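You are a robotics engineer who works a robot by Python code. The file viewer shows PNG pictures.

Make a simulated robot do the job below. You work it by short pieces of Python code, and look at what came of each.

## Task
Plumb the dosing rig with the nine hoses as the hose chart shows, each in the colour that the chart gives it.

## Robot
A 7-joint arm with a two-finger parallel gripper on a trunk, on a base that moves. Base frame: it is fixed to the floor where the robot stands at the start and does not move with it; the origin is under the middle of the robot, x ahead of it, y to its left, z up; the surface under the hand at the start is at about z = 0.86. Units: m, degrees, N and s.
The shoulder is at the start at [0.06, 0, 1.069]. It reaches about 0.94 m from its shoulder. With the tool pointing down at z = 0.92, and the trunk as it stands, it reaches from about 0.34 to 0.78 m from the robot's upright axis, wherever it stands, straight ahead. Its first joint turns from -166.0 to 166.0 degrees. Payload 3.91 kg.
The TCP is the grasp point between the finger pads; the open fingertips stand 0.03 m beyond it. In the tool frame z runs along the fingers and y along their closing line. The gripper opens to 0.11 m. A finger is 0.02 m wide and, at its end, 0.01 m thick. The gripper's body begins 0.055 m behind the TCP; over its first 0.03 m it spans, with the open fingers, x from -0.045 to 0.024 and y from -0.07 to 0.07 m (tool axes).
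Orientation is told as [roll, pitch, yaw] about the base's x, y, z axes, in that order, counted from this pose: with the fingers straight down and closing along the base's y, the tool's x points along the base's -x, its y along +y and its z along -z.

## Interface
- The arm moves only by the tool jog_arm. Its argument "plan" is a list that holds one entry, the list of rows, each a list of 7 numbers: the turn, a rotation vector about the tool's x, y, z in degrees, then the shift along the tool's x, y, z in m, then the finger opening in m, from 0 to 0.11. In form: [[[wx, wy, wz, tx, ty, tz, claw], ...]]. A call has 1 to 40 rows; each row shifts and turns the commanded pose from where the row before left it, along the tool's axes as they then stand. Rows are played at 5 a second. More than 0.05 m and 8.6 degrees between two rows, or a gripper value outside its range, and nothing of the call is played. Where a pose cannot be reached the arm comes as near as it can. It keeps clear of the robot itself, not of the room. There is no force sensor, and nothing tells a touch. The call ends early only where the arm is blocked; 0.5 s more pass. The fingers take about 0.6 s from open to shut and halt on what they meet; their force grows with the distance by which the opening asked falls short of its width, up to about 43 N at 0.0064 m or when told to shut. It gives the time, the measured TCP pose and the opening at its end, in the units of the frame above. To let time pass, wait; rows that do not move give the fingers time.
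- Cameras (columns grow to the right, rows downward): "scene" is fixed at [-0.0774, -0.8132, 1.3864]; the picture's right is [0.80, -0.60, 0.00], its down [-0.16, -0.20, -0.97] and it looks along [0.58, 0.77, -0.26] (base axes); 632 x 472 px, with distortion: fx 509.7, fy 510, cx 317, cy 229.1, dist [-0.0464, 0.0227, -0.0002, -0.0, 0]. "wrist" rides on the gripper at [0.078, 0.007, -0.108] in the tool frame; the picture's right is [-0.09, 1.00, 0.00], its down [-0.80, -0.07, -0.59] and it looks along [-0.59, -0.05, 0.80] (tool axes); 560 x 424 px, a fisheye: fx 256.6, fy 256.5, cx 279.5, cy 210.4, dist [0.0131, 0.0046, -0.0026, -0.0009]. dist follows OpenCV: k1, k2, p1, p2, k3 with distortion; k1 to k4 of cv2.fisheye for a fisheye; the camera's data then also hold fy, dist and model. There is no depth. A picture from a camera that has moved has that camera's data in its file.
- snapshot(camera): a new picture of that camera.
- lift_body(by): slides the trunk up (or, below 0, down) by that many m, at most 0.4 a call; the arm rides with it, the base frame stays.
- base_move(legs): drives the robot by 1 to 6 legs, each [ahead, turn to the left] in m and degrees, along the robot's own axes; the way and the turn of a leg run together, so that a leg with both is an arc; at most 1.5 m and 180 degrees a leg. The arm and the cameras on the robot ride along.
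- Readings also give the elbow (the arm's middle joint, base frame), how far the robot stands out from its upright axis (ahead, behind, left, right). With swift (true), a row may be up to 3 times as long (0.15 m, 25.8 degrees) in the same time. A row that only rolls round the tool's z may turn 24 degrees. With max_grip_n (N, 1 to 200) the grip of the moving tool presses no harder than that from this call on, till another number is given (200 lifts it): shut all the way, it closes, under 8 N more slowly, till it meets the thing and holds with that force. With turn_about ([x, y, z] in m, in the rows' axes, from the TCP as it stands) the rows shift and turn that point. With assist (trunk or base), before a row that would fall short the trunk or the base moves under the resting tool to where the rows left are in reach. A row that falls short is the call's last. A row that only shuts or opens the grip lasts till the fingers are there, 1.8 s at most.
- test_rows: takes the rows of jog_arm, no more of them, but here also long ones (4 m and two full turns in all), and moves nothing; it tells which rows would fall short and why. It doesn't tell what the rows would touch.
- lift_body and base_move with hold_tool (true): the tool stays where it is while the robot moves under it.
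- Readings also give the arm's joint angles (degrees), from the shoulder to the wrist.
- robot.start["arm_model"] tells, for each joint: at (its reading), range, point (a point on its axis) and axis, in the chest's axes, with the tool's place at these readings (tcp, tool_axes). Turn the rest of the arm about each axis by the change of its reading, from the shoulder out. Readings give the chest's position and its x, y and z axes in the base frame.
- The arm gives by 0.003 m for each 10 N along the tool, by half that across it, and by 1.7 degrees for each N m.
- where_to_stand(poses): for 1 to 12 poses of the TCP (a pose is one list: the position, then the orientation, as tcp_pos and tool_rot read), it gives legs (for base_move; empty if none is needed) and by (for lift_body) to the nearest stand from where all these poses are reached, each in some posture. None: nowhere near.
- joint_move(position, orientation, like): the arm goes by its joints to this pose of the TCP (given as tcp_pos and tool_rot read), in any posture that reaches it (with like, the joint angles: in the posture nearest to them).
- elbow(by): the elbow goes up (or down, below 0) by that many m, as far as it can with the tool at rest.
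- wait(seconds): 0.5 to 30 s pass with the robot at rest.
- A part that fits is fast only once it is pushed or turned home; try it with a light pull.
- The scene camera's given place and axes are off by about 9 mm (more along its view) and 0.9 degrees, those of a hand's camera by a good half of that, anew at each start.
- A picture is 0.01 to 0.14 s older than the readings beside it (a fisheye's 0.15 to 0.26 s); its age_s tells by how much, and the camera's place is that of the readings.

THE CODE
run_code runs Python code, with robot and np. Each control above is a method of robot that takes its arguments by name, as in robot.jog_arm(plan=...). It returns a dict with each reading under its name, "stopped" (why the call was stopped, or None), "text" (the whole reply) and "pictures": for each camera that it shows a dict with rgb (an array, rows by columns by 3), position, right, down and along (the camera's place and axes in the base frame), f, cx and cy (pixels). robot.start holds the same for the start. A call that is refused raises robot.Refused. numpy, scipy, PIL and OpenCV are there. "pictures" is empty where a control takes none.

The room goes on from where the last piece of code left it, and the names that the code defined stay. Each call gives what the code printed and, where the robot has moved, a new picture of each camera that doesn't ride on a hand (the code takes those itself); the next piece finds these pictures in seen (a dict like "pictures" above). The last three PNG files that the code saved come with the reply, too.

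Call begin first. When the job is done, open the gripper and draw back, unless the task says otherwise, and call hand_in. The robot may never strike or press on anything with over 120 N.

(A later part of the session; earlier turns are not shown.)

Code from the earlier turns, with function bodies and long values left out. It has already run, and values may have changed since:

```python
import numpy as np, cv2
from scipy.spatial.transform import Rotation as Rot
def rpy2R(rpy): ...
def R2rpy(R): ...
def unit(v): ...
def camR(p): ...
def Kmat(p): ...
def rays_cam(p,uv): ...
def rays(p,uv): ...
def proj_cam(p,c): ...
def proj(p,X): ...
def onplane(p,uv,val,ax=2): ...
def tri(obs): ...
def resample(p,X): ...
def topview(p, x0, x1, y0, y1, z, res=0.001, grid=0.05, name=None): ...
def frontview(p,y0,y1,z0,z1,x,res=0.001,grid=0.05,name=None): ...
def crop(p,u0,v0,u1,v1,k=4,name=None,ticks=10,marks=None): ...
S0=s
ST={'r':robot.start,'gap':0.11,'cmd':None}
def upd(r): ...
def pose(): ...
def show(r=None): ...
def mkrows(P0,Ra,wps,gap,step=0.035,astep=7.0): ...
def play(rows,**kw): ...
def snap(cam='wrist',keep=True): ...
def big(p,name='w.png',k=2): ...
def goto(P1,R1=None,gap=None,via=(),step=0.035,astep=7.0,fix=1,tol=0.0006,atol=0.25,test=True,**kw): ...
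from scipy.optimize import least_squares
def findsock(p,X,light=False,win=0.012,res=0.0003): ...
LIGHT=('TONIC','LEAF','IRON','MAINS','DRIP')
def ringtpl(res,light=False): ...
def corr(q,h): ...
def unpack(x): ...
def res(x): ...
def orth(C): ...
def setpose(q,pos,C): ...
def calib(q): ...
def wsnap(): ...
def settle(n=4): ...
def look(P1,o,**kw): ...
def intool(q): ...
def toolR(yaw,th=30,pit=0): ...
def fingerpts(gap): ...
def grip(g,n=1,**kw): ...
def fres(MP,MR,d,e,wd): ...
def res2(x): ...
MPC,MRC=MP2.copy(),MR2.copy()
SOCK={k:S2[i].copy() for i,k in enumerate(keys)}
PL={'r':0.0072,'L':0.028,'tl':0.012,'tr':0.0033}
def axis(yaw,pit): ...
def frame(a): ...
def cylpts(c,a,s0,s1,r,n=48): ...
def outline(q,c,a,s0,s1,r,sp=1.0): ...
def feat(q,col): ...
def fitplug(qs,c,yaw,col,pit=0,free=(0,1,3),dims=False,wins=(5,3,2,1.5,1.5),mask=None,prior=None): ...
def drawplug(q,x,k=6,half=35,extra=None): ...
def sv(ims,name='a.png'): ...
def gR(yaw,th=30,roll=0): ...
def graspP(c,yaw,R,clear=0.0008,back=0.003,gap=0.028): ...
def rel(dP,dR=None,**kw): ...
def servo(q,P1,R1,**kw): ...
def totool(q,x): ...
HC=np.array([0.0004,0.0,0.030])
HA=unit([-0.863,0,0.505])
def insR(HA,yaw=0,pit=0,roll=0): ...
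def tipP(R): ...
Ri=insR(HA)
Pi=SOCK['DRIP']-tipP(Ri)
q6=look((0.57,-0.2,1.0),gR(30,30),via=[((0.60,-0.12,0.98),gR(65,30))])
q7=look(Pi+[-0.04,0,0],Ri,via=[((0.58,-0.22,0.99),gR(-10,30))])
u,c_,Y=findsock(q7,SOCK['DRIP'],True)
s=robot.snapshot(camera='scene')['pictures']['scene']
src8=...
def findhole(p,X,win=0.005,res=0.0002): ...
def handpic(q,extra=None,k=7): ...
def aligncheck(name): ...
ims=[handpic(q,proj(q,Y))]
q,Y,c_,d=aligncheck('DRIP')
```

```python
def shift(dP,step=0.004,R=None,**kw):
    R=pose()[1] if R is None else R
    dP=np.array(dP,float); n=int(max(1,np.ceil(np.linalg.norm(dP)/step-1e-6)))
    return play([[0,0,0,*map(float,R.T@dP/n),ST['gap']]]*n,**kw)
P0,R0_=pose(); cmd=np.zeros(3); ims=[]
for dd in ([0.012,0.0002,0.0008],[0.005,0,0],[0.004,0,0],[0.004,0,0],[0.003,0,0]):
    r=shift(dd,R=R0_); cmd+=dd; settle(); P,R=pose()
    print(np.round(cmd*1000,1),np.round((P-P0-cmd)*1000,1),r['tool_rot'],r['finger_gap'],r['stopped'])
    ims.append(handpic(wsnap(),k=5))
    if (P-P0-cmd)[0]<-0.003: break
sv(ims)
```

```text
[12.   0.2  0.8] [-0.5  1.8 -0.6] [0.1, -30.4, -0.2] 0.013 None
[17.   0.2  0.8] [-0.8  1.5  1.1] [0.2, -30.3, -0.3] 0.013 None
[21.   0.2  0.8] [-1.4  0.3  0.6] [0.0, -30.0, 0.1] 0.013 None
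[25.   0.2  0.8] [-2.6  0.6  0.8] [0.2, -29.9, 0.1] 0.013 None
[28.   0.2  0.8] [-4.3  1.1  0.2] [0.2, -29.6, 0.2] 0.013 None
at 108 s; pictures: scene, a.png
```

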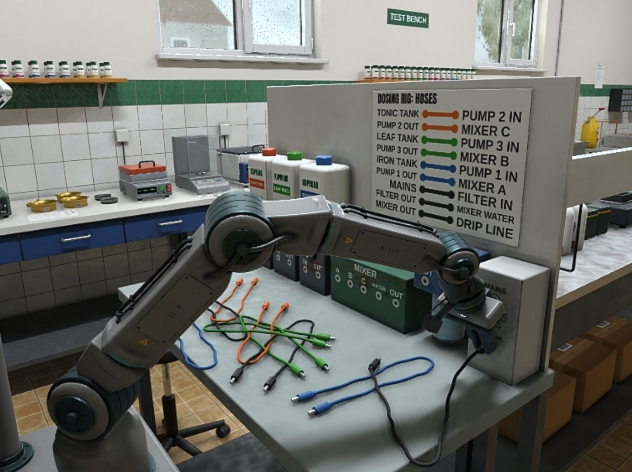

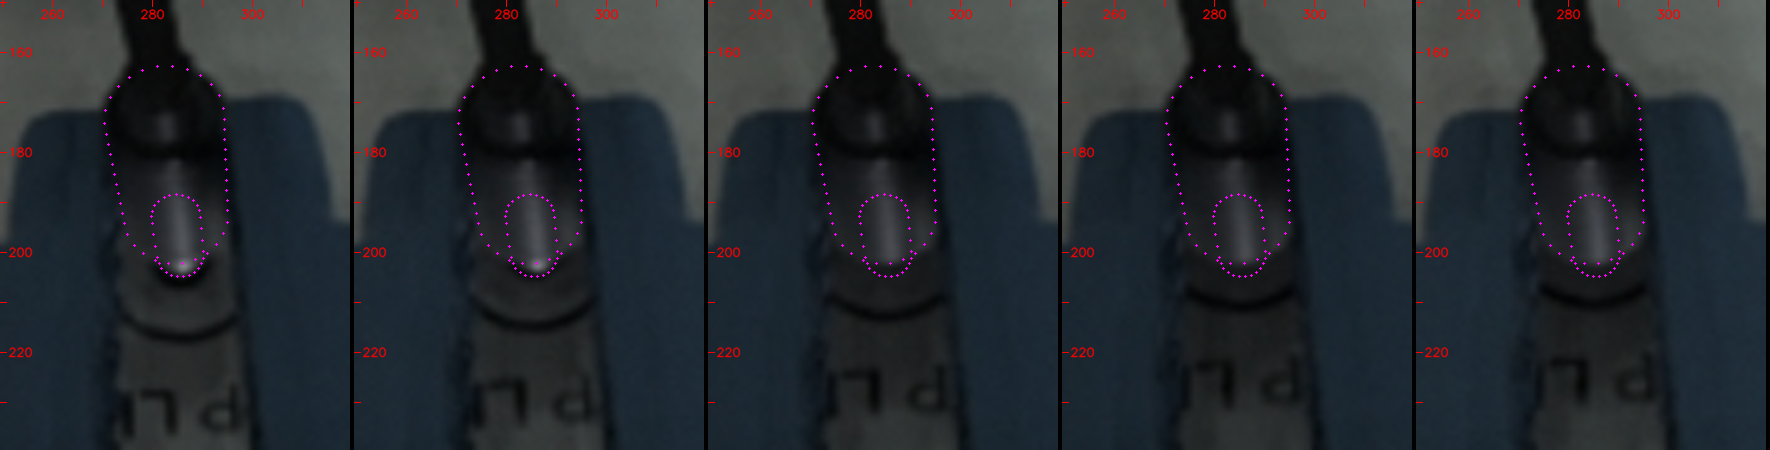

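```python
ims=[]
for dd in ([0.002,0,0],)*4:
    r=shift(dd,R=R0_); cmd+=dd; settle(); P,R=pose()
    print(np.round(cmd*1000,1),np.round((P-P0)*1000,1),np.round((P-P0-cmd)*1000,1),r['tool_rot'],r['finger_gap'],r['stopped'])
    ims.append(handpic(wsnap(),k=6))
    if (P-P0-cmd)[0]<-0.007 or r['stopped']: break
sv(ims)
```

```text
[30.   0.2  0.8] [27.   2.3  1.1] [-3.   2.1  0.3] [0.2, -29.5, 0.2] 0.013 None
[32.   0.2  0.8] [27.8  1.   2.4] [-4.2  0.8  1.6] [0.1, -29.6, 0.2] 0.013 None
[34.   0.2  0.8] [28.   1.   2.5] [-6.   0.8  1.7] [0.2, -29.5, 0.1] 0.013 None
[36.   0.2  0.8] [28.1  0.9  2.7] [-7.9  0.7  1.9] [0.3, -29.2, 0.2] 0.013 None
at 113 s; pictures: scene, a.png
```

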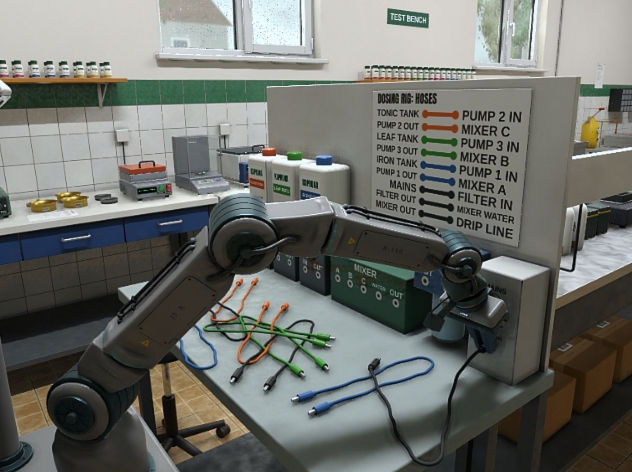

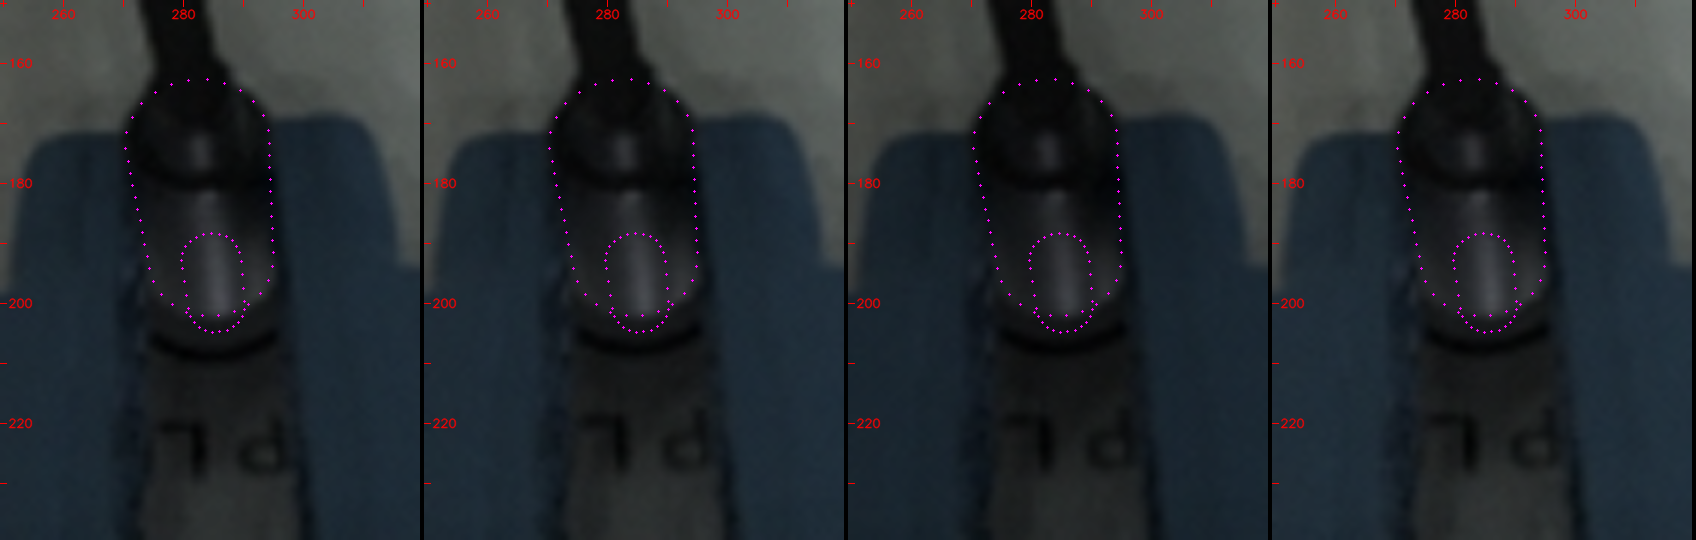

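```python
ims=[]
for dd in ([-0.008,0,0],[-0.0015,0,0],[0.0015,0,0]):
    r=shift(dd,R=R0_); cmd+=dd; settle(); P,R=pose()
    print(np.round(cmd*1000,1),np.round((P-P0)*1000,1),np.round((P-P0-cmd)*1000,1),r['tool_rot'],r['finger_gap'],r['stopped'])
    ims.append(handpic(wsnap(),k=5))
grip(0.026); settle(); ims.append(handpic(wsnap(),k=5))
rel([-0.015,0,0.03],step=0.012); settle(); q=wsnap()
q8=look((0.60,-0.22,1.02),gR(-25,30))
sv(ims); sv([q['rgb'],q8['rgb']],'b.png')
x,e,n=fitplug([q,q8],SOCK['DRIP']-[0.013,0,0],0,'k',free=(0,1,2,3,4)); print(x[:3]-SOCK['DRIP'],x[3:5],e,n)
sv([drawplug(q,x),drawplug(q8,x)],'c.png')
```

```text
[28.   0.2  0.8] [27.7  1.1  2.1] [-0.3  0.9  1.3] [0.1, -30.1, 0.3] 0.013 None
[26.5  0.2  0.8] [27.9  1.   1.7] [1.4 0.8 0.9] [0.0, -30.5, 0.1] 0.013 None
[28.   0.2  0.8] [28.   0.9  1.8] [0.  0.7 1. ] [0.0, -30.3, 0.1] 0.013 None
t 122.1 tcp [0.5997, -0.2189, 1.0219] rot [0.0, -30.0, -25.1] gap 0.0259 q [31.3, 13.9, 11.1, 95.2, -6.5, 40.7, 7.7] elb [0.1751, -0.0592, 1.278] base [-0.001, 0.001, -0.0] trunk [-0.364, 0.246]  
[-0.0142 -0.0002 -0.0001] [0.2551 0.0301] 0.11085067891254811 [45, 41]
at 122 s; pictures: scene, a.png, b.png, c.png
```

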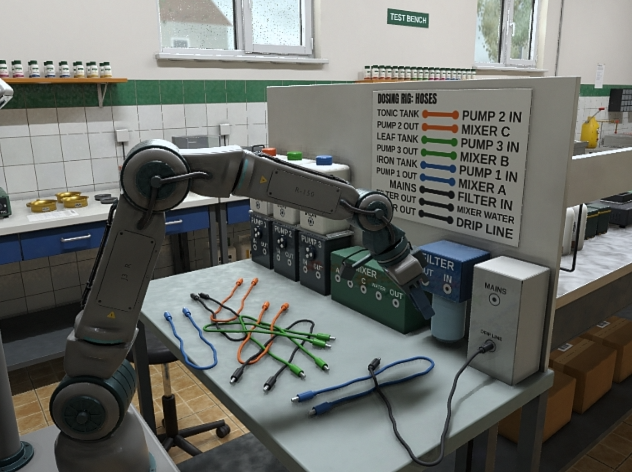

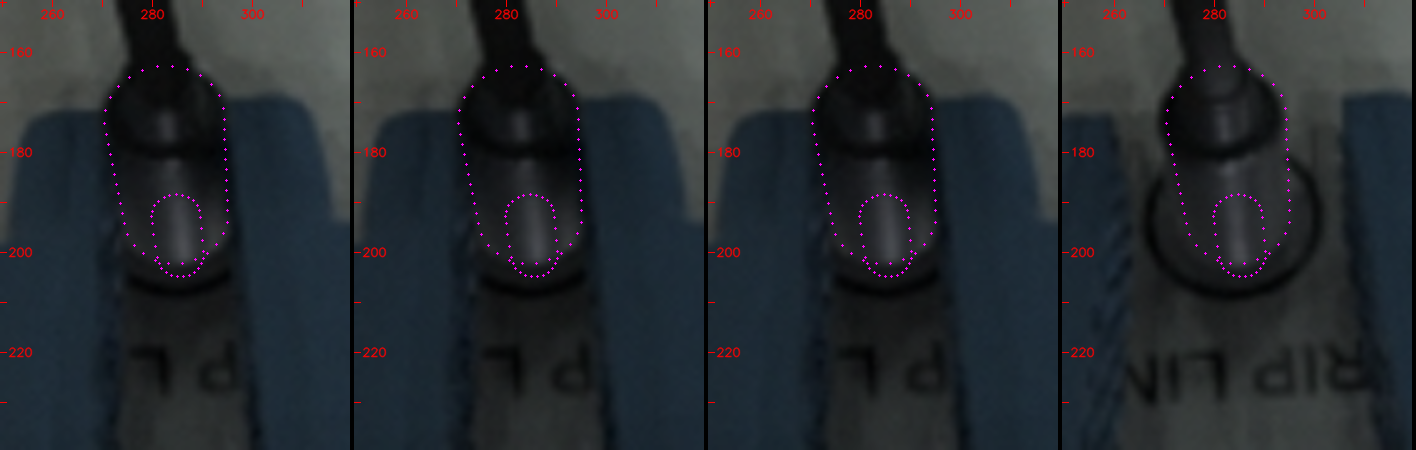

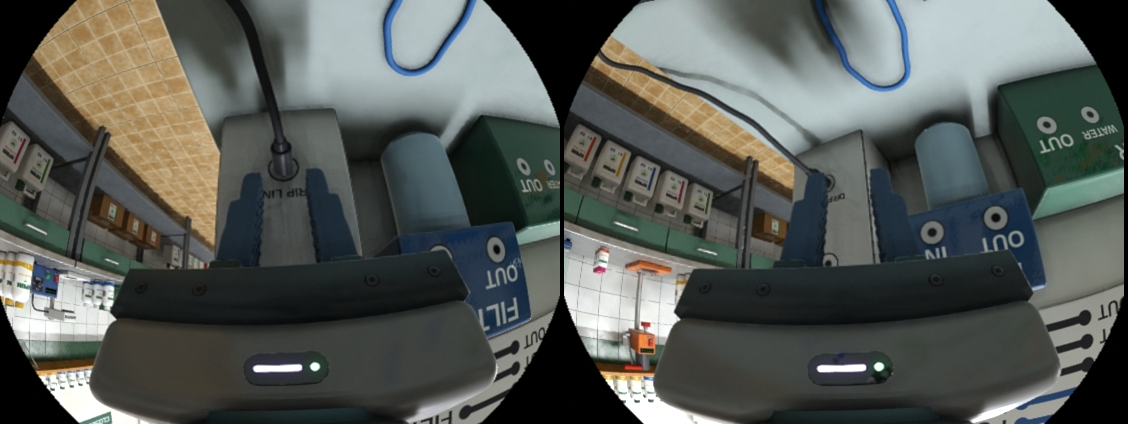

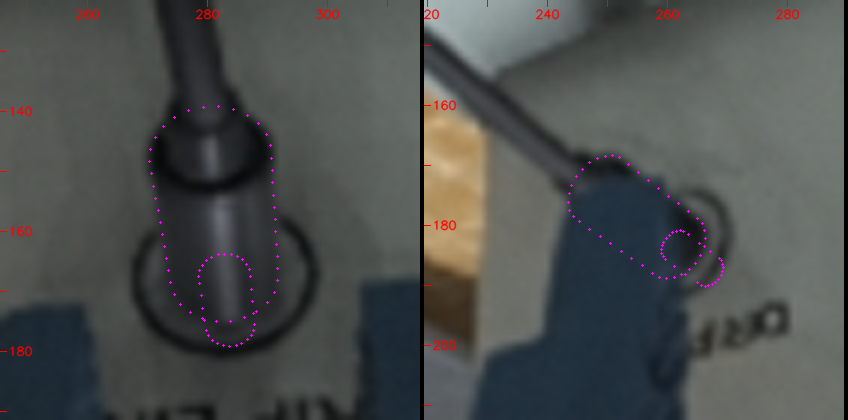

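```python
# scene camera
so=[]
for k,X in SOCK.items():
    u,c_,Y=findsock(S0,X,k in LIGHT,win=0.03)
    if c_>0.7: so.append((k,u))
print([k for k,u in so])
pp=[((0.5946,-0.0759,0.8675),(1092/3-.33,1041/3-.33)),((0.4797,-0.0754,0.867),(963/3-.33,1090/3-.33)),((0.4248,-0.0664,0.8666),(889/3-.33,1110/3-.33)),((0.544,0.2449,0.8717),(796/3-.33,917/3-.33))]
def sres(h):
    q=setpose(S0,S0['position']+h[:3],orth(camR(S0))@Rot.from_rotvec(h[3:]).as_matrix())
    return np.r_[np.concatenate([proj(q,SOCK[k])[0]-u for k,u in so]),np.concatenate([0.5*(proj(q,X)[0]-u) for X,u in pp]),h[:3]/0.01*0.3]
fs=least_squares(sres,np.zeros(6),loss='cauchy',f_scale=0.5,x_scale=0.001); print(fs.x,np.round(fs.fun,1))
SCP=S0['position']+fs.x[:3]; SCR=orth(camR(S0))@Rot.from_rotvec(fs.x[3:]).as_matrix()
src9=r'''
def ssnap(): return setpose(dict(robot.snapshot(camera='scene')['pictures']['scene']),SCP,SCR)
def totool(q,x): return q['Rt'].T@(x[:3]-q['Pt']), q['Rt'].T@axis(x[3],x[4])
def insR(HA,yaw=0,pit=0,roll=0):
    th=np.degrees(np.arctan2(HA[2],-HA[0]))
    return gR(yaw,th+pit,roll)
def tipP(R): return R@(HC+HA*(PL['L']/2+PL['tl']))
def shift(dP,step=0.004,R=None,**kw):
    R=pose()[1] if R is None else R
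    dP=np.array(dP,float); n=int(max(1,np.ceil(np.linalg.norm(dP)/step-1e-6)))
    return play([[0,0,0,*map(float,R.T@dP/n),ST['gap']]]*n,**kw)
def grip(g,n=1,**kw):
    ST['gap']=g; return play([[0,0,0,0,0,0,g]]*n,**kw)
def tips(q,gap=None):
    """mask that leaves out the fingers' silhouettes"""
    gap=q['gap']; hs=[]
    for s in(-1,1):
        pts=[[x,s*(gap/2+t),z] for x in(-0.011,0.011) for t,z in((-0.0003,0.031),(0.012,0.031),(-0.0003,-0.05),(0.022,-0.05),(0.018,0.005))]
        hs.append(cv2.convexHull(proj(intool(q),pts).astype(np.float32)))
    return lambda uv:np.array([all(cv2.pointPolygonTest(h,(float(u),float(v)),False)<0 for h in hs) for u,v in uv],bool)
'''
open('h9.py','w').write(src9); exec(src9)
ST['gap']=0.028
qa=look((0.58,-0.12,0.97),gR(-5,10))
topview(qa,0.42,0.70,-0.28,0.02,0.868,res=0.0004,grid=0.02,name='a.png');
```

```text
['TONIC', 'LEAF', 'IRON', 'P1IN', 'P1OUT', 'P2IN', 'P2OUT', 'P3IN', 'P3OUT', 'A', 'B', 'C', 'WATER', 'MOUT', 'FOUT', 'FIN', 'MAINS', 'DRIP']
[-0.0036  0.0052  0.0044  0.0018 -0.002   0.007 ] [ 0.2 -0.1  0.  -0.   0.1 -0.  -0.   0.1  0.   0.  -0.1  0.  -0.  -0.  -0.  -0.  -0.   0.   0.   0.1  0.   0.   0.  -0.1  0.   0.   0.1 -0.   0.1  0.   0.1
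 -0.  -0.  -0.  -0.2 -0.2 -0.2  0.   0.   0.3 -0.1  0.5 -0.2 -0.6 -0.1  0.2  0.1]
t 124.6 tcp [0.5811, -0.1203, 0.9687] rot [-0.1, -10.1, -5.1] gap 0.0278 q [29.9, 18.2, 20.1, 94.6, -6.0, 57.7, -3.5] elb [0.1997, -0.0646, 1.2695] base [-0.001, 0.001, -0.0] trunk [-0.364, 0.246]
at 125 s; pictures: scene, a.png
```

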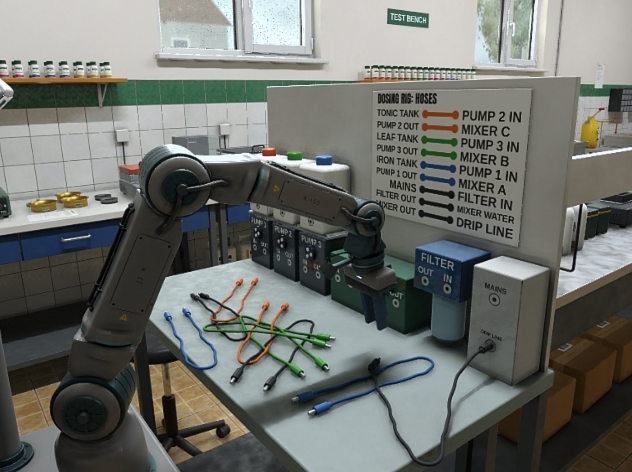

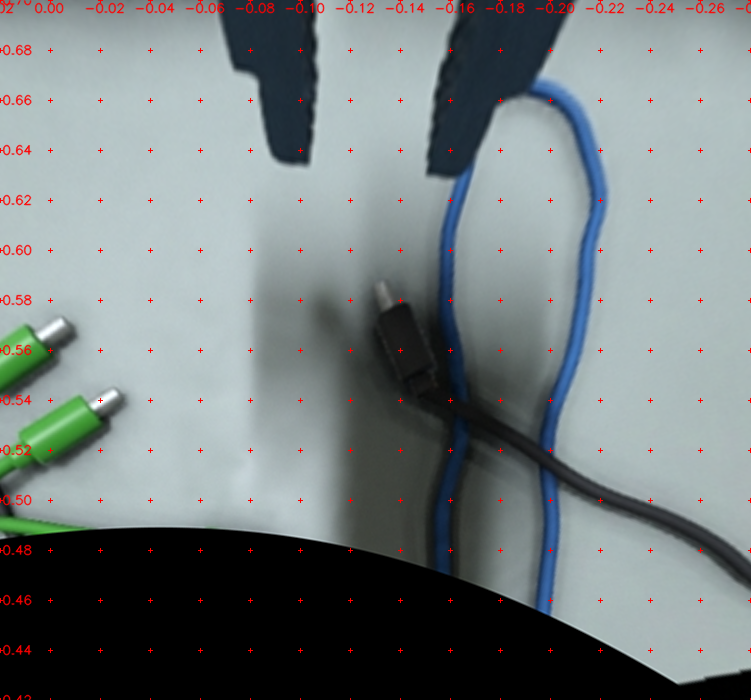

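```python
src10=r'''
G={}
def mfit(qs,x,col,free=(0,1,2,3,4),prior=None,wins=(5,3,2,1.5,1.5)):
    qs=list(qs); ms=[tips(q) for q in qs]; it={'i':0}
    def mask(uv):
        m=ms[it['i']%len(qs)](uv); it['i']+=1; return m
    return fitplug(qs,x[:3],x[3],col,pit=x[4],free=free,mask=mask,prior=prior,wins=wins)
def hover(c,yaw,col,pre=(),th=30,roll=0,gap=0.026,via=(),pit=0,h1=0.055,h2=0.018,clear=0.0003,back=0.003):
    ST['gap']=gap; x=np.array([*c,yaw,pit,PL['r'],PL['L']],float)
    if pre: x,e,n=mfit(pre[-1:],x,col,free=(0,1,3),wins=(8,5,3,2,1.5))
    Rg=gR(x[3],th,roll); Pg=graspP(x[:3],x[3],Rg,clear,back,gap)
    goto(Pg+[0,0,h1],Rg,via=via,fix=0); settle(); q1=wsnap()
    x,e,n=mfit([q1],x,col,free=(0,1,3),wins=(8,5,3,2,1.5))
    if pre: x,e,n=mfit(list(pre)+[q1],x,col)
    Rg=gR(x[3],th,roll); Pg=graspP(x[:3],x[3],Rg,clear,back,gap)
    servo(q1,Pg+[0,0,h2],Rg,step=0.02); settle(); q2=wsnap()
    x,e,n=mfit(list(pre)+[q1,q2],x,col,prior=[.02,.02,.02 if pre else 1,.02,.1 if pre else 1,1,1]); print('multi',x[:5],round(e,2),n)
    x2,e,n=mfit([q2],x,col,free=(0,1,3)); print('last ',x2[:5],round(e,2),n); show()
    G.update(x=x2,q=q2,qs=list(pre)+[q1,q2],col=col,th=th,roll=roll,clear=clear,back=back)
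    sv([drawplug(q,x,k=5) for q in G['qs'][:-1]]+[drawplug(q2,x2,k=5),q2['rgb']])
def inhand(q,col,prior=(0.5,0.5,0.5,0.5,0.5)):
    global HC,HA
    # fit in a level frame that rides with the tool
    Rl=insR(HA); f=dict(q); f=setpose(f,Rl@MPC,Rl@MRC); f['gap']=q['gap']
    x=np.array([*(Rl@HC),0,0,PL['r'],PL['L']]); x[1]=0
    y,e,n=mfit([f],x,col,free=(0,2,4),prior=[*prior,1,1],wins=(3,2,1.5))
    print('in hand change mm',np.round((y-x)[:3]*1000,1),'pitch %.1f'%y[4],round(e,2),n)
    return Rl.T@y[:3],Rl.T@axis(0,y[4])
def take(side=0.0,gap=None,lift=0.03,dz=0.0):
    global HC,HA
    x,q2,col=G['x'],G['q'],G['col']
    if gap is not None: grip(gap)
    Rg=gR(x[3],G['th'],G['roll']); Pg=graspP(x[:3],x[3],Rg,G['clear'],G['back'],ST['gap'])+side*axis(x[3]+90,0)+[0,0,dz]
    servo(q2,Pg,Rg,step=0.007); settle(); q3=wsnap()
    print('down: off by',np.round((q3['Pt']-Pg)*1000,1))
    x3,e,n=mfit([q3],x,col,free=(0,1,3),wins=(3,2,1.5)); print('x3',x3[:5],round(e,2),n)
    c,a=totool(q3,x3); print('in tool',c,a); HC=c*[1,0,1]; HA=unit(a*[1,0,1])
    if side: shift(-side*axis(x[3]+90,0))
    grip(0.0); settle(); g=ST['r']['finger_gap']; q4=wsnap()
    if not 0.0115<g<0.0145:
        sv([drawplug(q3,x3),handpic(q4,k=5),q4['rgb']]); raise RuntimeError('gap %s'%g)
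    rel([0,0,lift],step=0.015); settle(); q5=wsnap(); show()
    G['q5']=q5; G['fit']=inhand(q5,col)
    sv([drawplug(q3,x3),handpic(q4,k=5),handpic(q5,k=5),q5['rgb']])
'''
open('h10.py','w').write(src10); exec(src10)
qb=look((0.555,-0.12,0.95),gR(65,20))
hover((0.563,-0.141,0.868),22,'k',pre=[qb,qa],gap=0.02)
```

```text
t 127.7 tcp [0.5539, -0.1196, 0.9494] rot [-0.2, -20.0, 65.2] gap 0.0278 q [52.0, 22.5, 38.6, 97.5, 7.1, 60.7, -84.5] elb [0.1868, -0.1218, 1.2562] base [-0.001, 0.001, -0.0] trunk [-0.364, 0.246]  
multi [ 0.5614 -0.1432  0.8689 23.4649  0.345 ] 0.18 [96, 41, 82, 77]
last  [ 0.5613 -0.1433  0.8689 23.3404  0.345 ] 0.1 [77]
t 131.8 tcp [0.5493, -0.1488, 0.9083] rot [-0.1, -30.0, 23.5] gap 0.0199 q [57.3, 17.3, 36.4, 114.3, 22.5, 32.1, -64.8] elb [0.156, -0.109, 1.2729] base [-0.001, 0.001, -0.0] trunk [-0.364, 0.246]
at 132 s; pictures: scene, a.png
```

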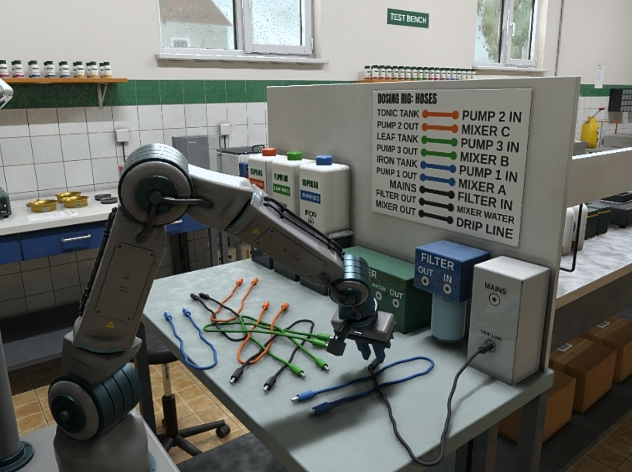

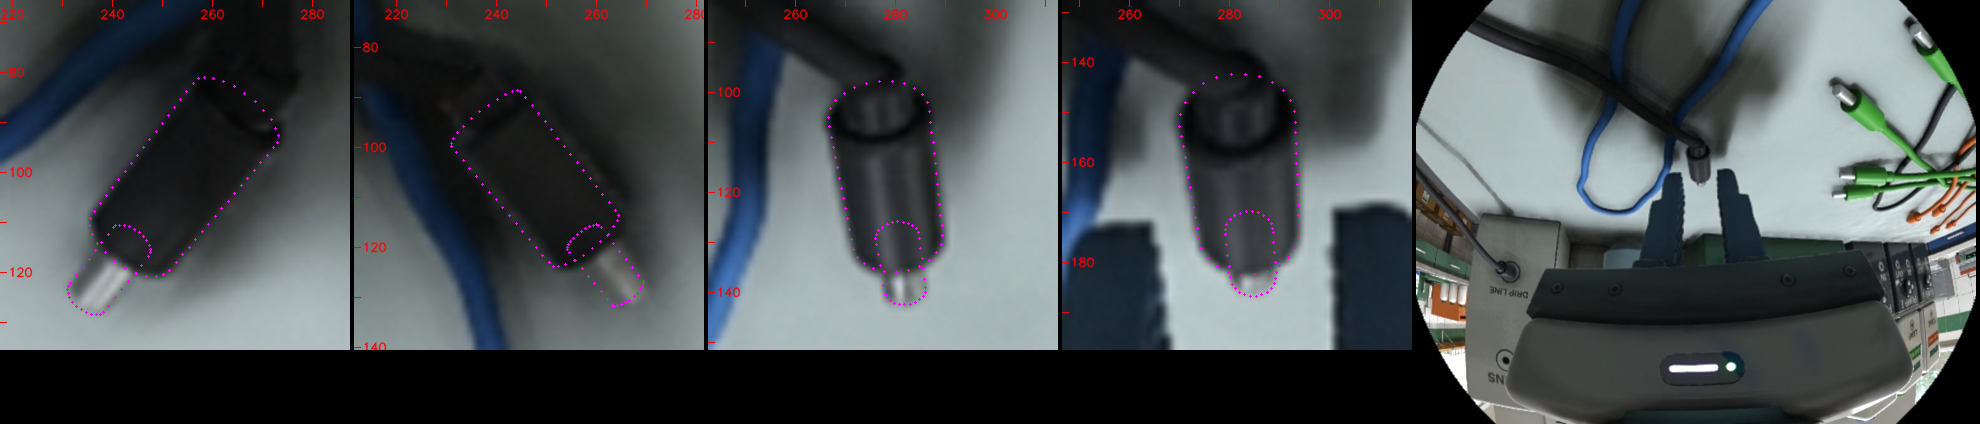

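```python
take(side=0.0015)
```

```text
down: off by [-0.3  0.6  3.8]
x3 [ 0.5608 -0.1427  0.8689 23.256   0.345 ] 0.1 [73]
in tool [ 0.0022 -0.0012  0.0304] [-0.8659 -0.0045  0.5001]
t 136.1 tcp [0.5472, -0.1499, 0.9224] rot [-0.1, -29.9, 23.6] gap 0.0131 q [57.4, 15.9, 36.0, 113.3, 22.6, 34.5, -64.4] elb [0.1502, -0.0993, 1.2781] base [-0.001, 0.001, -0.0] trunk [-0.364, 0.246]  
in hand change mm [ 0.4  0.  -0.1] pitch -0.1 0.21 [24]
at 136 s; pictures: scene, a.png
```

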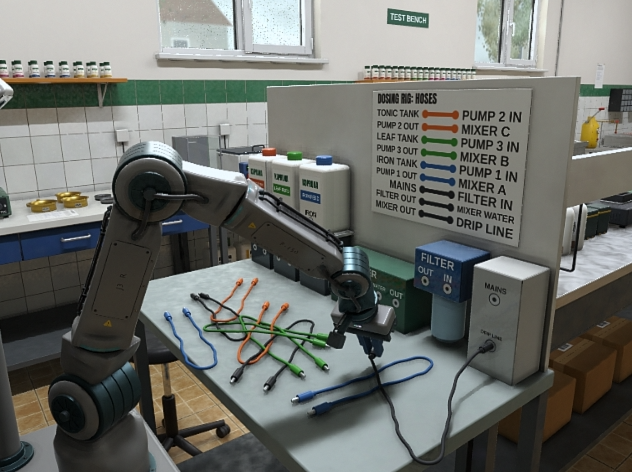

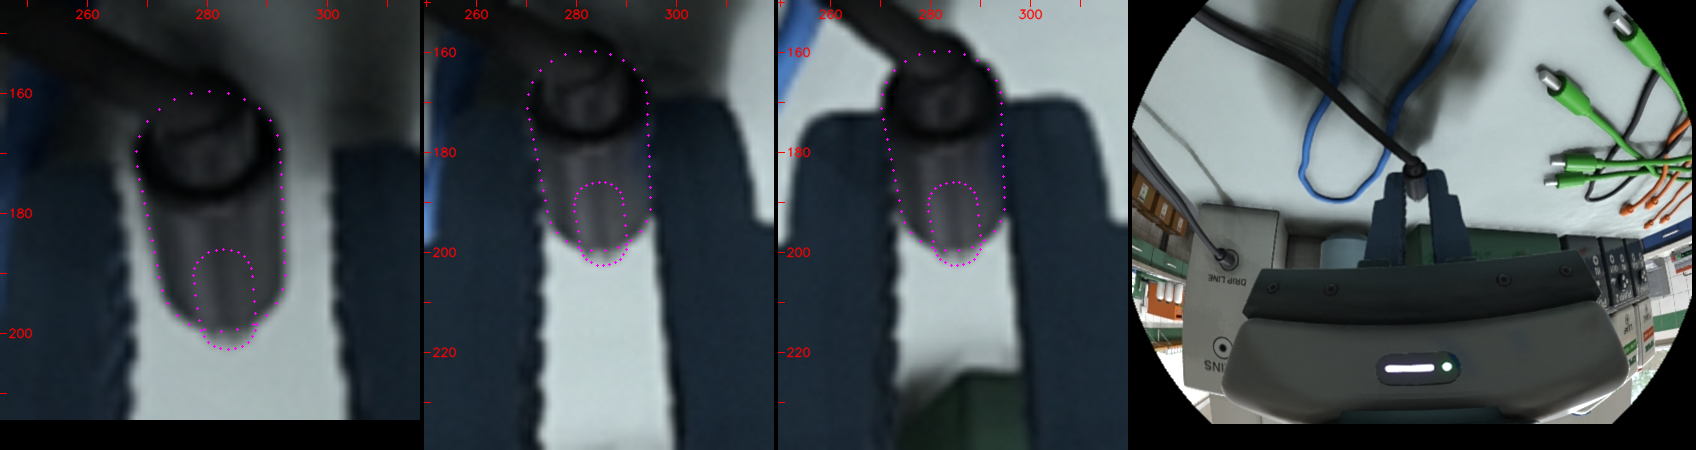

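```python
src11=r'''
def approach(name,via=(),roll=0,d1=0.04,d2=0.015):
    Ri=insR(HA,roll=roll); Pi=SOCK[name]-tipP(Ri); G['Ri']=Ri
    goto(Pi-[d1,0,0],Ri,via=via,fix=0); settle(); ims=[]
    q,Y,c,d=aligncheck(name); ims.append(handpic(q,proj(q,Y),k=5)); qf=q
    if c<0.7 or np.abs(Y-SOCK[name]).max()>0.004: d=SOCK[name]-(Y-d); print('using the map')
    rel(d-[d2,0,0],Ri@q['Rt'].T,step=0.01); settle()
    for i in range(4):
        q,Y,c,d=aligncheck(name)
        if c<0.7 or np.abs(Y-SOCK[name]).max()>0.004: ims.append(handpic(q,proj(q,Y),k=5)); sv(ims+[q['rgb']]); raise RuntimeError('hole unsure')
        if np.hypot(d[1],d[2])<0.0012 or i==3: break
        shift(d*[0,1,1]); settle()
    ims.append(handpic(q,proj(q,Y),k=5)); show(); G['fit']=inhand(q,G['col'])
    G['d']=d; G['name']=name; G['qal']=q; sv(ims+[qf['rgb']],'b.png')
def push(maxlag=0.008):
    d=G['d']; home=d[0]+PL['tl']; P0,Rr=pose(); cmd=np.zeros(3); ims=[]
    P0=G['qal']['Pt'] if np.linalg.norm(G['qal']['Pt']-P0)<0.002 else P0
    def st(dd,step=0.004):
        nonlocal cmd
        r=shift(dd,R=Rr,step=step); cmd=cmd+dd; settle(2); P,R=pose()
        print(' cmd %.1f depth %.1f lag'%((cmd[0]-d[0])*1000,((P-P0)[0]-d[0])*1000),np.round((cmd-P+P0)*1000,1),r['tool_rot'],r['finger_gap'],r['stopped'] or '')
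        return (P-P0)[0]-d[0],cmd[0]-(P-P0)[0]
    shift([d[0]-0.004,d[1],d[2]],R=Rr); cmd=cmd+[d[0]-0.004,d[1],d[2]]
    dep,lag=st(np.array([0.009,0,0]),0.003); ims.append(handpic(wsnap(),k=5))
    if dep<0.002:
        st(np.array([-0.02,0,0])); sv(ims+[handpic(wsnap(),k=5)],'c.png'); raise RuntimeError('tip did not enter')
    dep,lag=st(np.array([0.0115,0,0]),0.003)
    for i in range(5):
        if lag>maxlag or (dep>PL['tl']-0.0015 and lag>0.005): break
        dep,lag=st(np.array([0.002,0,0]))
    ims.append(handpic(wsnap(),k=5)); deph=dep
    st(np.array([-lag-0.002,0,0])); dep2=pose()[0][0]-P0[0]-d[0]; ims.append(handpic(wsnap(),k=5))
    st(np.array([0.002,0,0]))
    G['ims']=ims; sv(ims,'c.png')
    ok=deph>PL['tl']-0.002 and dep2>deph-0.0015
    print('HOME' if ok else 'NOT SURE'); return ok
def release(gap=0.024,out=(-0.018,0,0.03)):
    name=G['name']; grip(gap); settle(1); ims=G['ims']+[handpic(wsnap(),k=5)]
    rel(out,step=0.012); settle(); q=wsnap()
    x=np.array([*(SOCK[name]-[PL['L']/2+0.0005,0,0]),0,0,PL['r'],PL['L']])
    y,e,n=mfit([q],x,G['col'],free=(0,1)); print('seated: centre off mm',np.round((y-x)[:3]*1000,1),round(e,2),n)
    sv(ims+[drawplug(q,x,k=5)],'c.png')
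'''
open('h11.py','w').write(src11); exec(src11)
approach('MOUT',via=[((0.56,-0.12,0.97),gR(20,30))])
```

```text
MOUT hole-map [0.  1.2 0.2] score 0.98 hole-tip [37.7  0.5 -0.4] axis yaw 0.1 pitch 0.0
MOUT hole-map [ 0.   0.6 -0.6] score 0.81 hole-tip [16.5  0.2 -0.8] axis yaw -0.3 pitch -0.2
t 141.1 tcp [0.6591, -0.0517, 0.957] rot [0.0, -29.8, -0.3] gap 0.0131 q [20.3, 19.7, 18.0, 98.4, -7.0, 32.5, 0.4] elb [0.2165, -0.0468, 1.2631] base [-0.001, 0.001, -0.0] trunk [-0.364, 0.246]  
in hand change mm [ 0.3  0.  -0. ] pitch -0.8 0.14 [13]
at 141 s; pictures: scene, b.png
```

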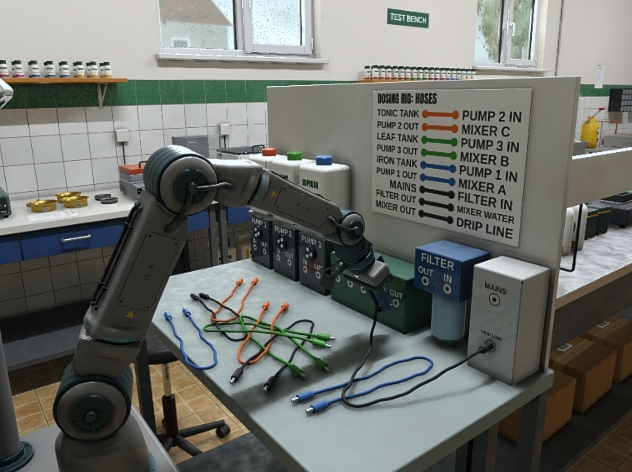

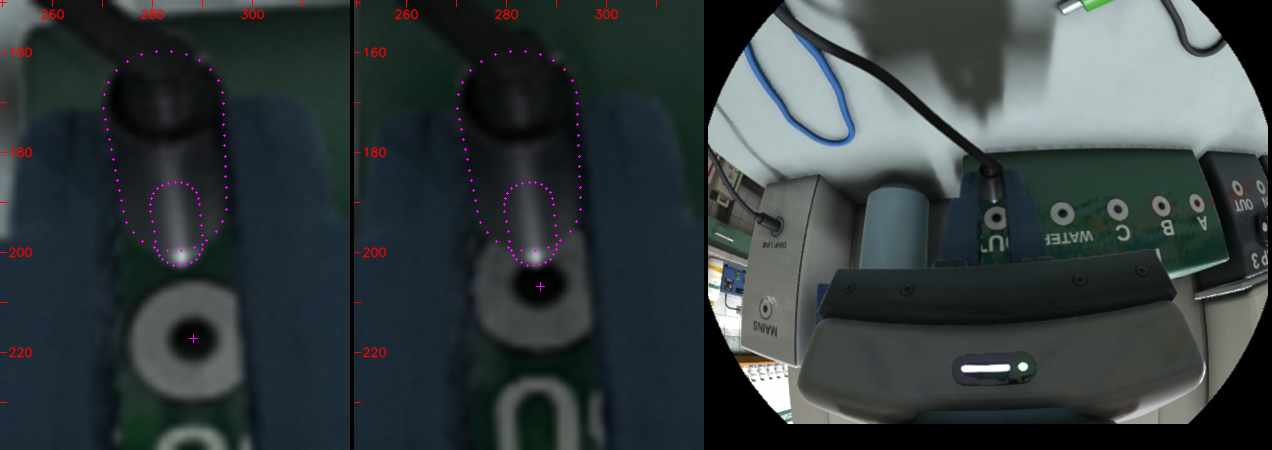

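```python
if push(): release()
```

```text
cmd 5.0 depth 3.7 lag [ 1.3  0.3 -2.4] [-0.2, -29.7, -0.4] 0.0131 
 cmd 16.5 depth 10.8 lag [ 5.7 -0.3 -1.6] [-0.2, -29.0, -0.4] 0.0128 
 cmd 18.5 depth 11.0 lag [ 7.5 -0.2 -1.9] [-0.4, -28.7, -0.5] 0.0128 
 cmd 9.0 depth 11.3 lag [-2.3 -0.   0.3] [0.0, -30.1, -0.3] 0.0132 
 cmd 11.0 depth 11.3 lag [-0.3 -0.1  0.3] [0.2, -30.3, -0.2] 0.0133 
HOME
seated: centre off mm [3.7 0.4 0. ] 0.28 [27]
at 152 s; pictures: scene, c.png
```

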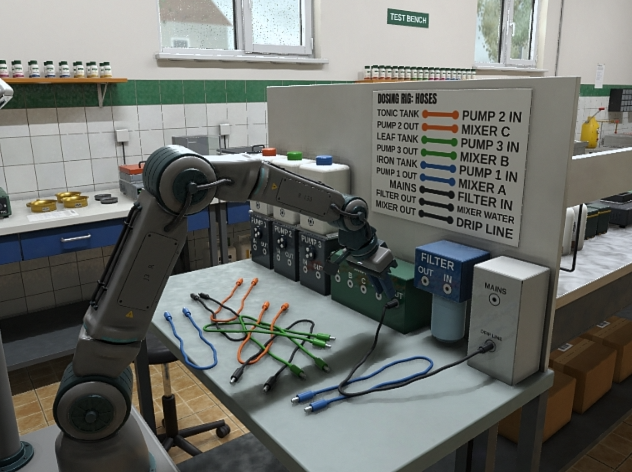

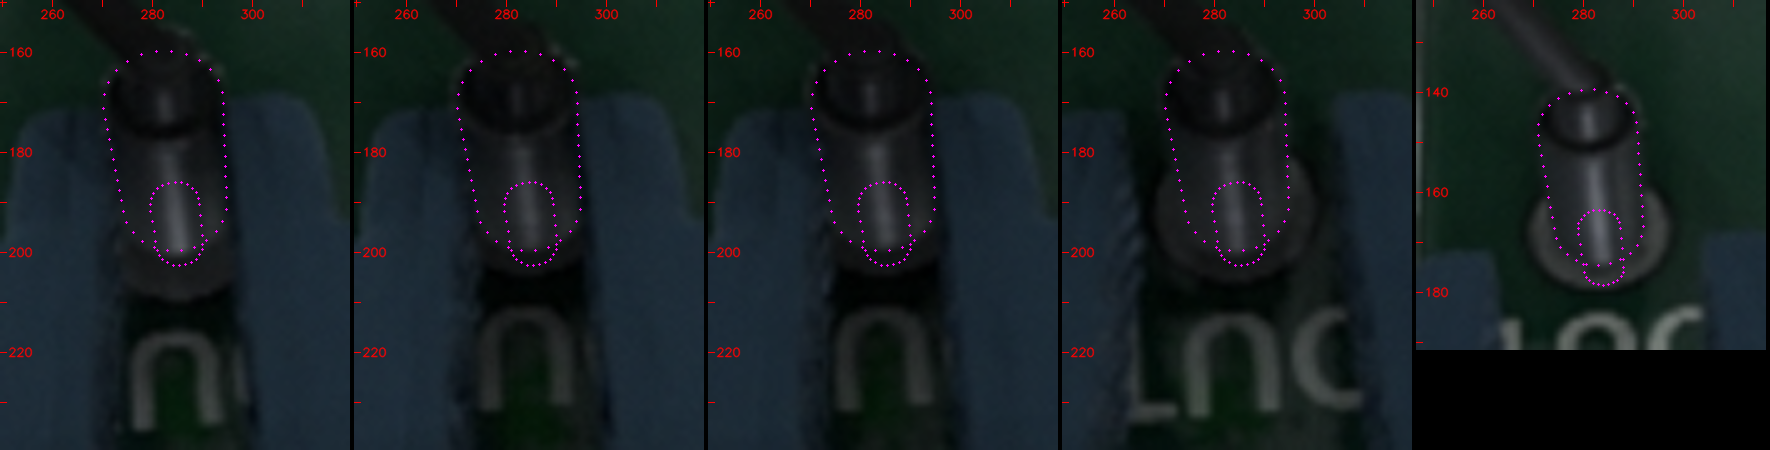

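```python
Ri=gR(0,30); HC0=np.array([0.0004,0,0.03]); 
def inspose(n): return [float(v) for v in SOCK[n]-Ri@HC0-[0.013,0,0]]+[0,-30,0]
print(robot.where_to_stand(poses=[inspose(n) for n in ('P1IN','TONIC','MAINS','FIN','WATER')])['text'])
q=look((0.45,0.0,1.25),gR(0,0),via=[((0.60,-0.05,1.08),gR(0,30))])
q2=look((0.42,0.1,1.25),gR(130,-5))
sv([q['rgb'],q2['rgb']]); print(ST['r']['stands out'])
```

```text
legs: None
by: None
t 157.6 tcp [0.4496, 0.0025, 1.2542] rot [0.1, 0.3, 0.2] gap 0.0243 q [19.8, 6.5, 20.1, 62.5, -1.3, 111.8, -0.6] elb [0.137, -0.0131, 1.2895] base [-0.001, 0.001, -0.0] trunk [-0.364, 0.246]  
t 162.8 tcp [0.4192, 0.0994, 1.2475] rot [0.0, 5.0, 130.0] gap 0.0243 q [14.5, 0.8, 30.0, 69.7, -4.4, 107.3, -115.9] elb [0.1041, 0.0107, 1.2985] base [-0.001, 0.001, -0.0] trunk [-0.364, 0.246]  
[0.479, 0.25, 0.264, 0.258]
at 163 s; pictures: scene, a.png
```

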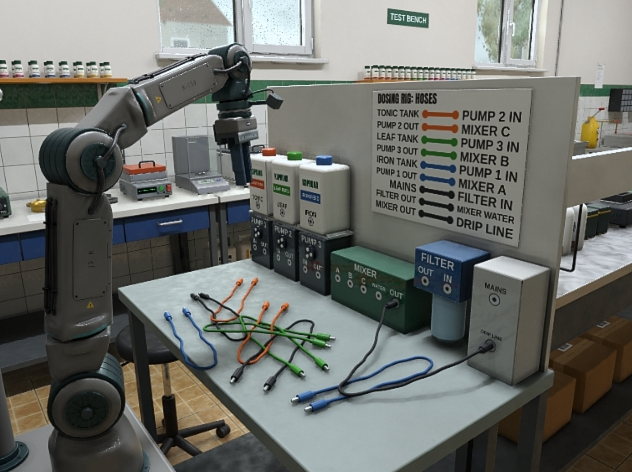

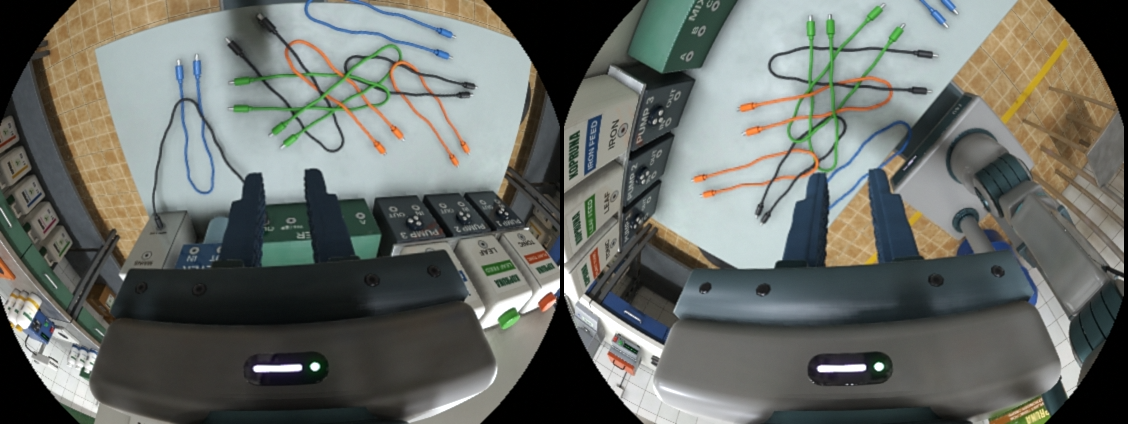

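```python
for L in (('P1IN','TONIC'),('P1IN','TONIC','C'),('P1IN','TONIC','WATER','FOUT'),('MAINS','FIN','WATER')):
    print(L,robot.where_to_stand(poses=[inspose(n) for n in L])['text'].replace('\n',' '))
q3=look((0.25,0.38,1.28),gR(160,5))
big(q3)
topview(q3,-1.2,0.6,-0.9,1.2,0.0,res=0.002,grid=0.2,name='a.png');
```

```text
('P1IN', 'TONIC') legs: [[0.0, -90.0], [-0.375, 0.0], [0.0, 90.0]] by: 0.2
('P1IN', 'TONIC', 'C') legs: [[0.0, -90.0], [-0.3, 0.0], [0.0, 90.0]] by: 0.2
('P1IN', 'TONIC', 'WATER', 'FOUT') legs: [[0.0, -90.0], [-0.225, 0.0], [0.0, 90.0]] by: 0.2
('MAINS', 'FIN', 'WATER') legs: [[0.0, -90.0], [0.075, 0.0], [0.0, 90.0]] by: 0.2
Traceback (most recent call last):
  File "code33", line 4, in <module>
    q3=look((0.25,0.38,1.28),gR(160,5))
RuntimeError: unreachable: would fall short: row 8, 9, 10 (row 8: joint 6 at its end (1 is at the shoulder); short by 0.034 m and 3.0 degrees; the last pose is in reach with the trunk moved by 0.05 m; with assist the robot looks for a place from which the rows are in reach)
at 163 s; pictures: scene
```

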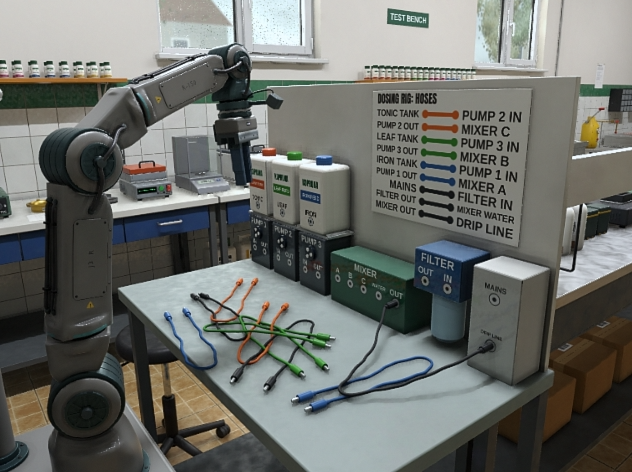

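```python
upd(robot.lift_body(by=0.15)); settle(); show()
q3=look((0.22,0.38,1.36),gR(170,0))
big(q3)
topview(q3,-1.2,0.6,-0.9,1.2,0.0,res=0.002,grid=0.2,name='a.png');
```

```text
t 165.6 tcp [0.4202, 0.0986, 1.3974] rot [0.0, 5.1, 130.0] gap 0.0243 q [19.9, 0.8, 35.2, 69.5, -4.4, 107.4, -116.1] elb [0.103, 0.0053, 1.4479] base [-0.001, 0.001, -0.0] trunk [-0.514, 0.096]  
t 169.4 tcp [0.2213, 0.3788, 1.3611] rot [0.4, -0.3, 170.0] gap 0.0243 q [-11.2, 6.9, 62.4, 71.9, -5.9, 104.4, -98.2] elb [0.1144, 0.0456, 1.4428] base [-0.001, 0.001, -0.0] trunk [-0.514, 0.096]
at 169 s; pictures: scene, w.png, a.png
```

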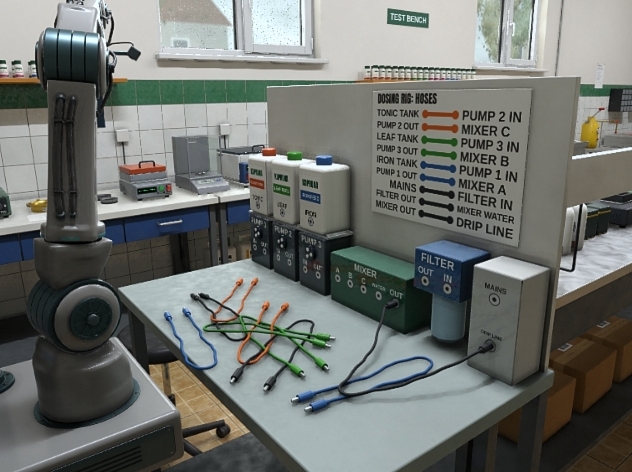

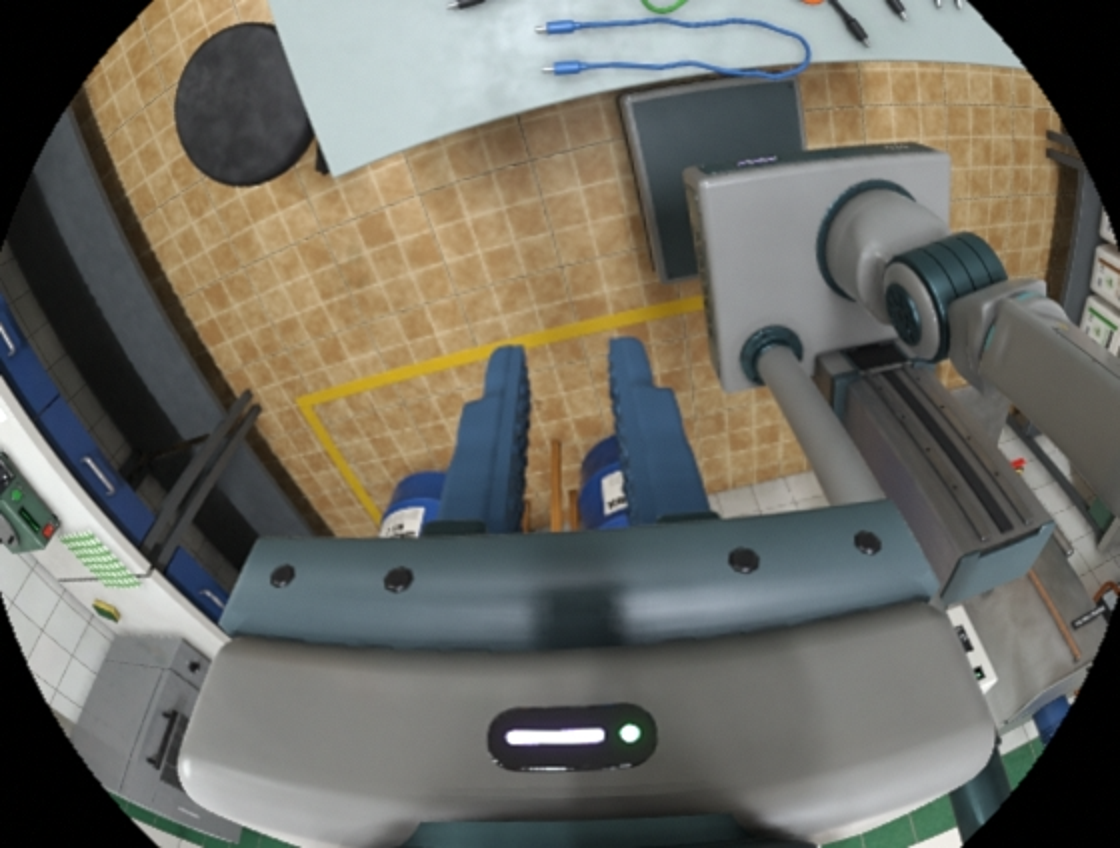

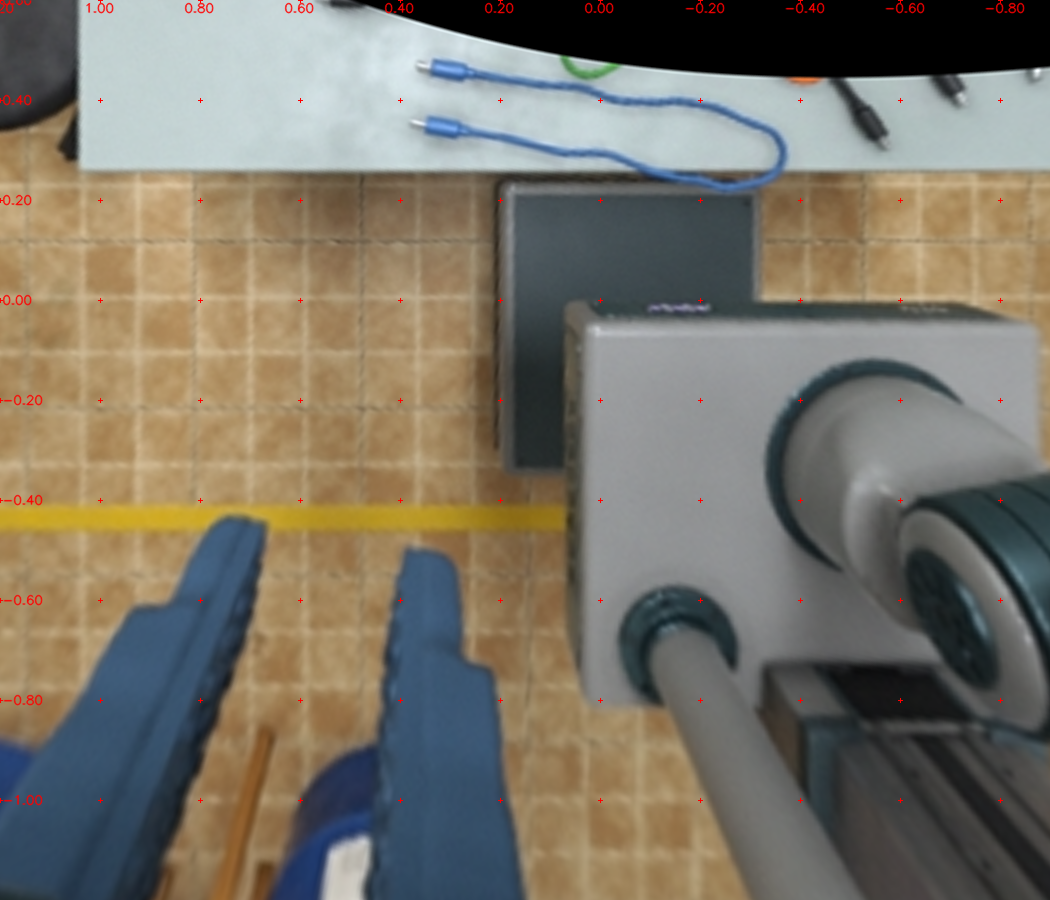

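```python
look((0.42,0.08,1.33),gR(20,10))
r=upd(robot.base_move(legs=[[-0.15,0],[0,-35],[-0.26,0],[0,35]])); print(r['text'])
```

```text
t 175.3 tcp [0.4208, 0.0794, 1.3289] rot [-0.1, -10.5, 20.3] gap 0.0243 q [29.7, -9.6, 30.9, 91.3, 9.1, 87.0, -18.5] elb [0.0432, 0.0318, 1.4472] base [-0.001, 0.001, -0.0] trunk [-0.514, 0.096]  
t: 181.9
tcp_pos: [0.0571, 0.2249, 1.3272]
tool_rot: [0.4, -10.4, 19.9]
finger_gap: 0.0243
joint angles: [28.7, -9.2, 33.2, 90.8, 8.0, 86.9, -15.1]
elbow: [-0.3189, 0.1833, 1.4484]
trunk travel left (down, up): [-0.514, 0.096]
robot x, y, heading: [-0.3636, 0.1486, -0.2]
stands out: [0.457, 0.254, 0.258, 0.258]
chest position: [-0.3631, 0.1495, 1.0698]
chest axes: [[1.0, -0.001, 0.0], [0.001, 1.0, -0.0001], [0.0, 0.0001, 1.0]]
at 182 s; pictures: scene
```

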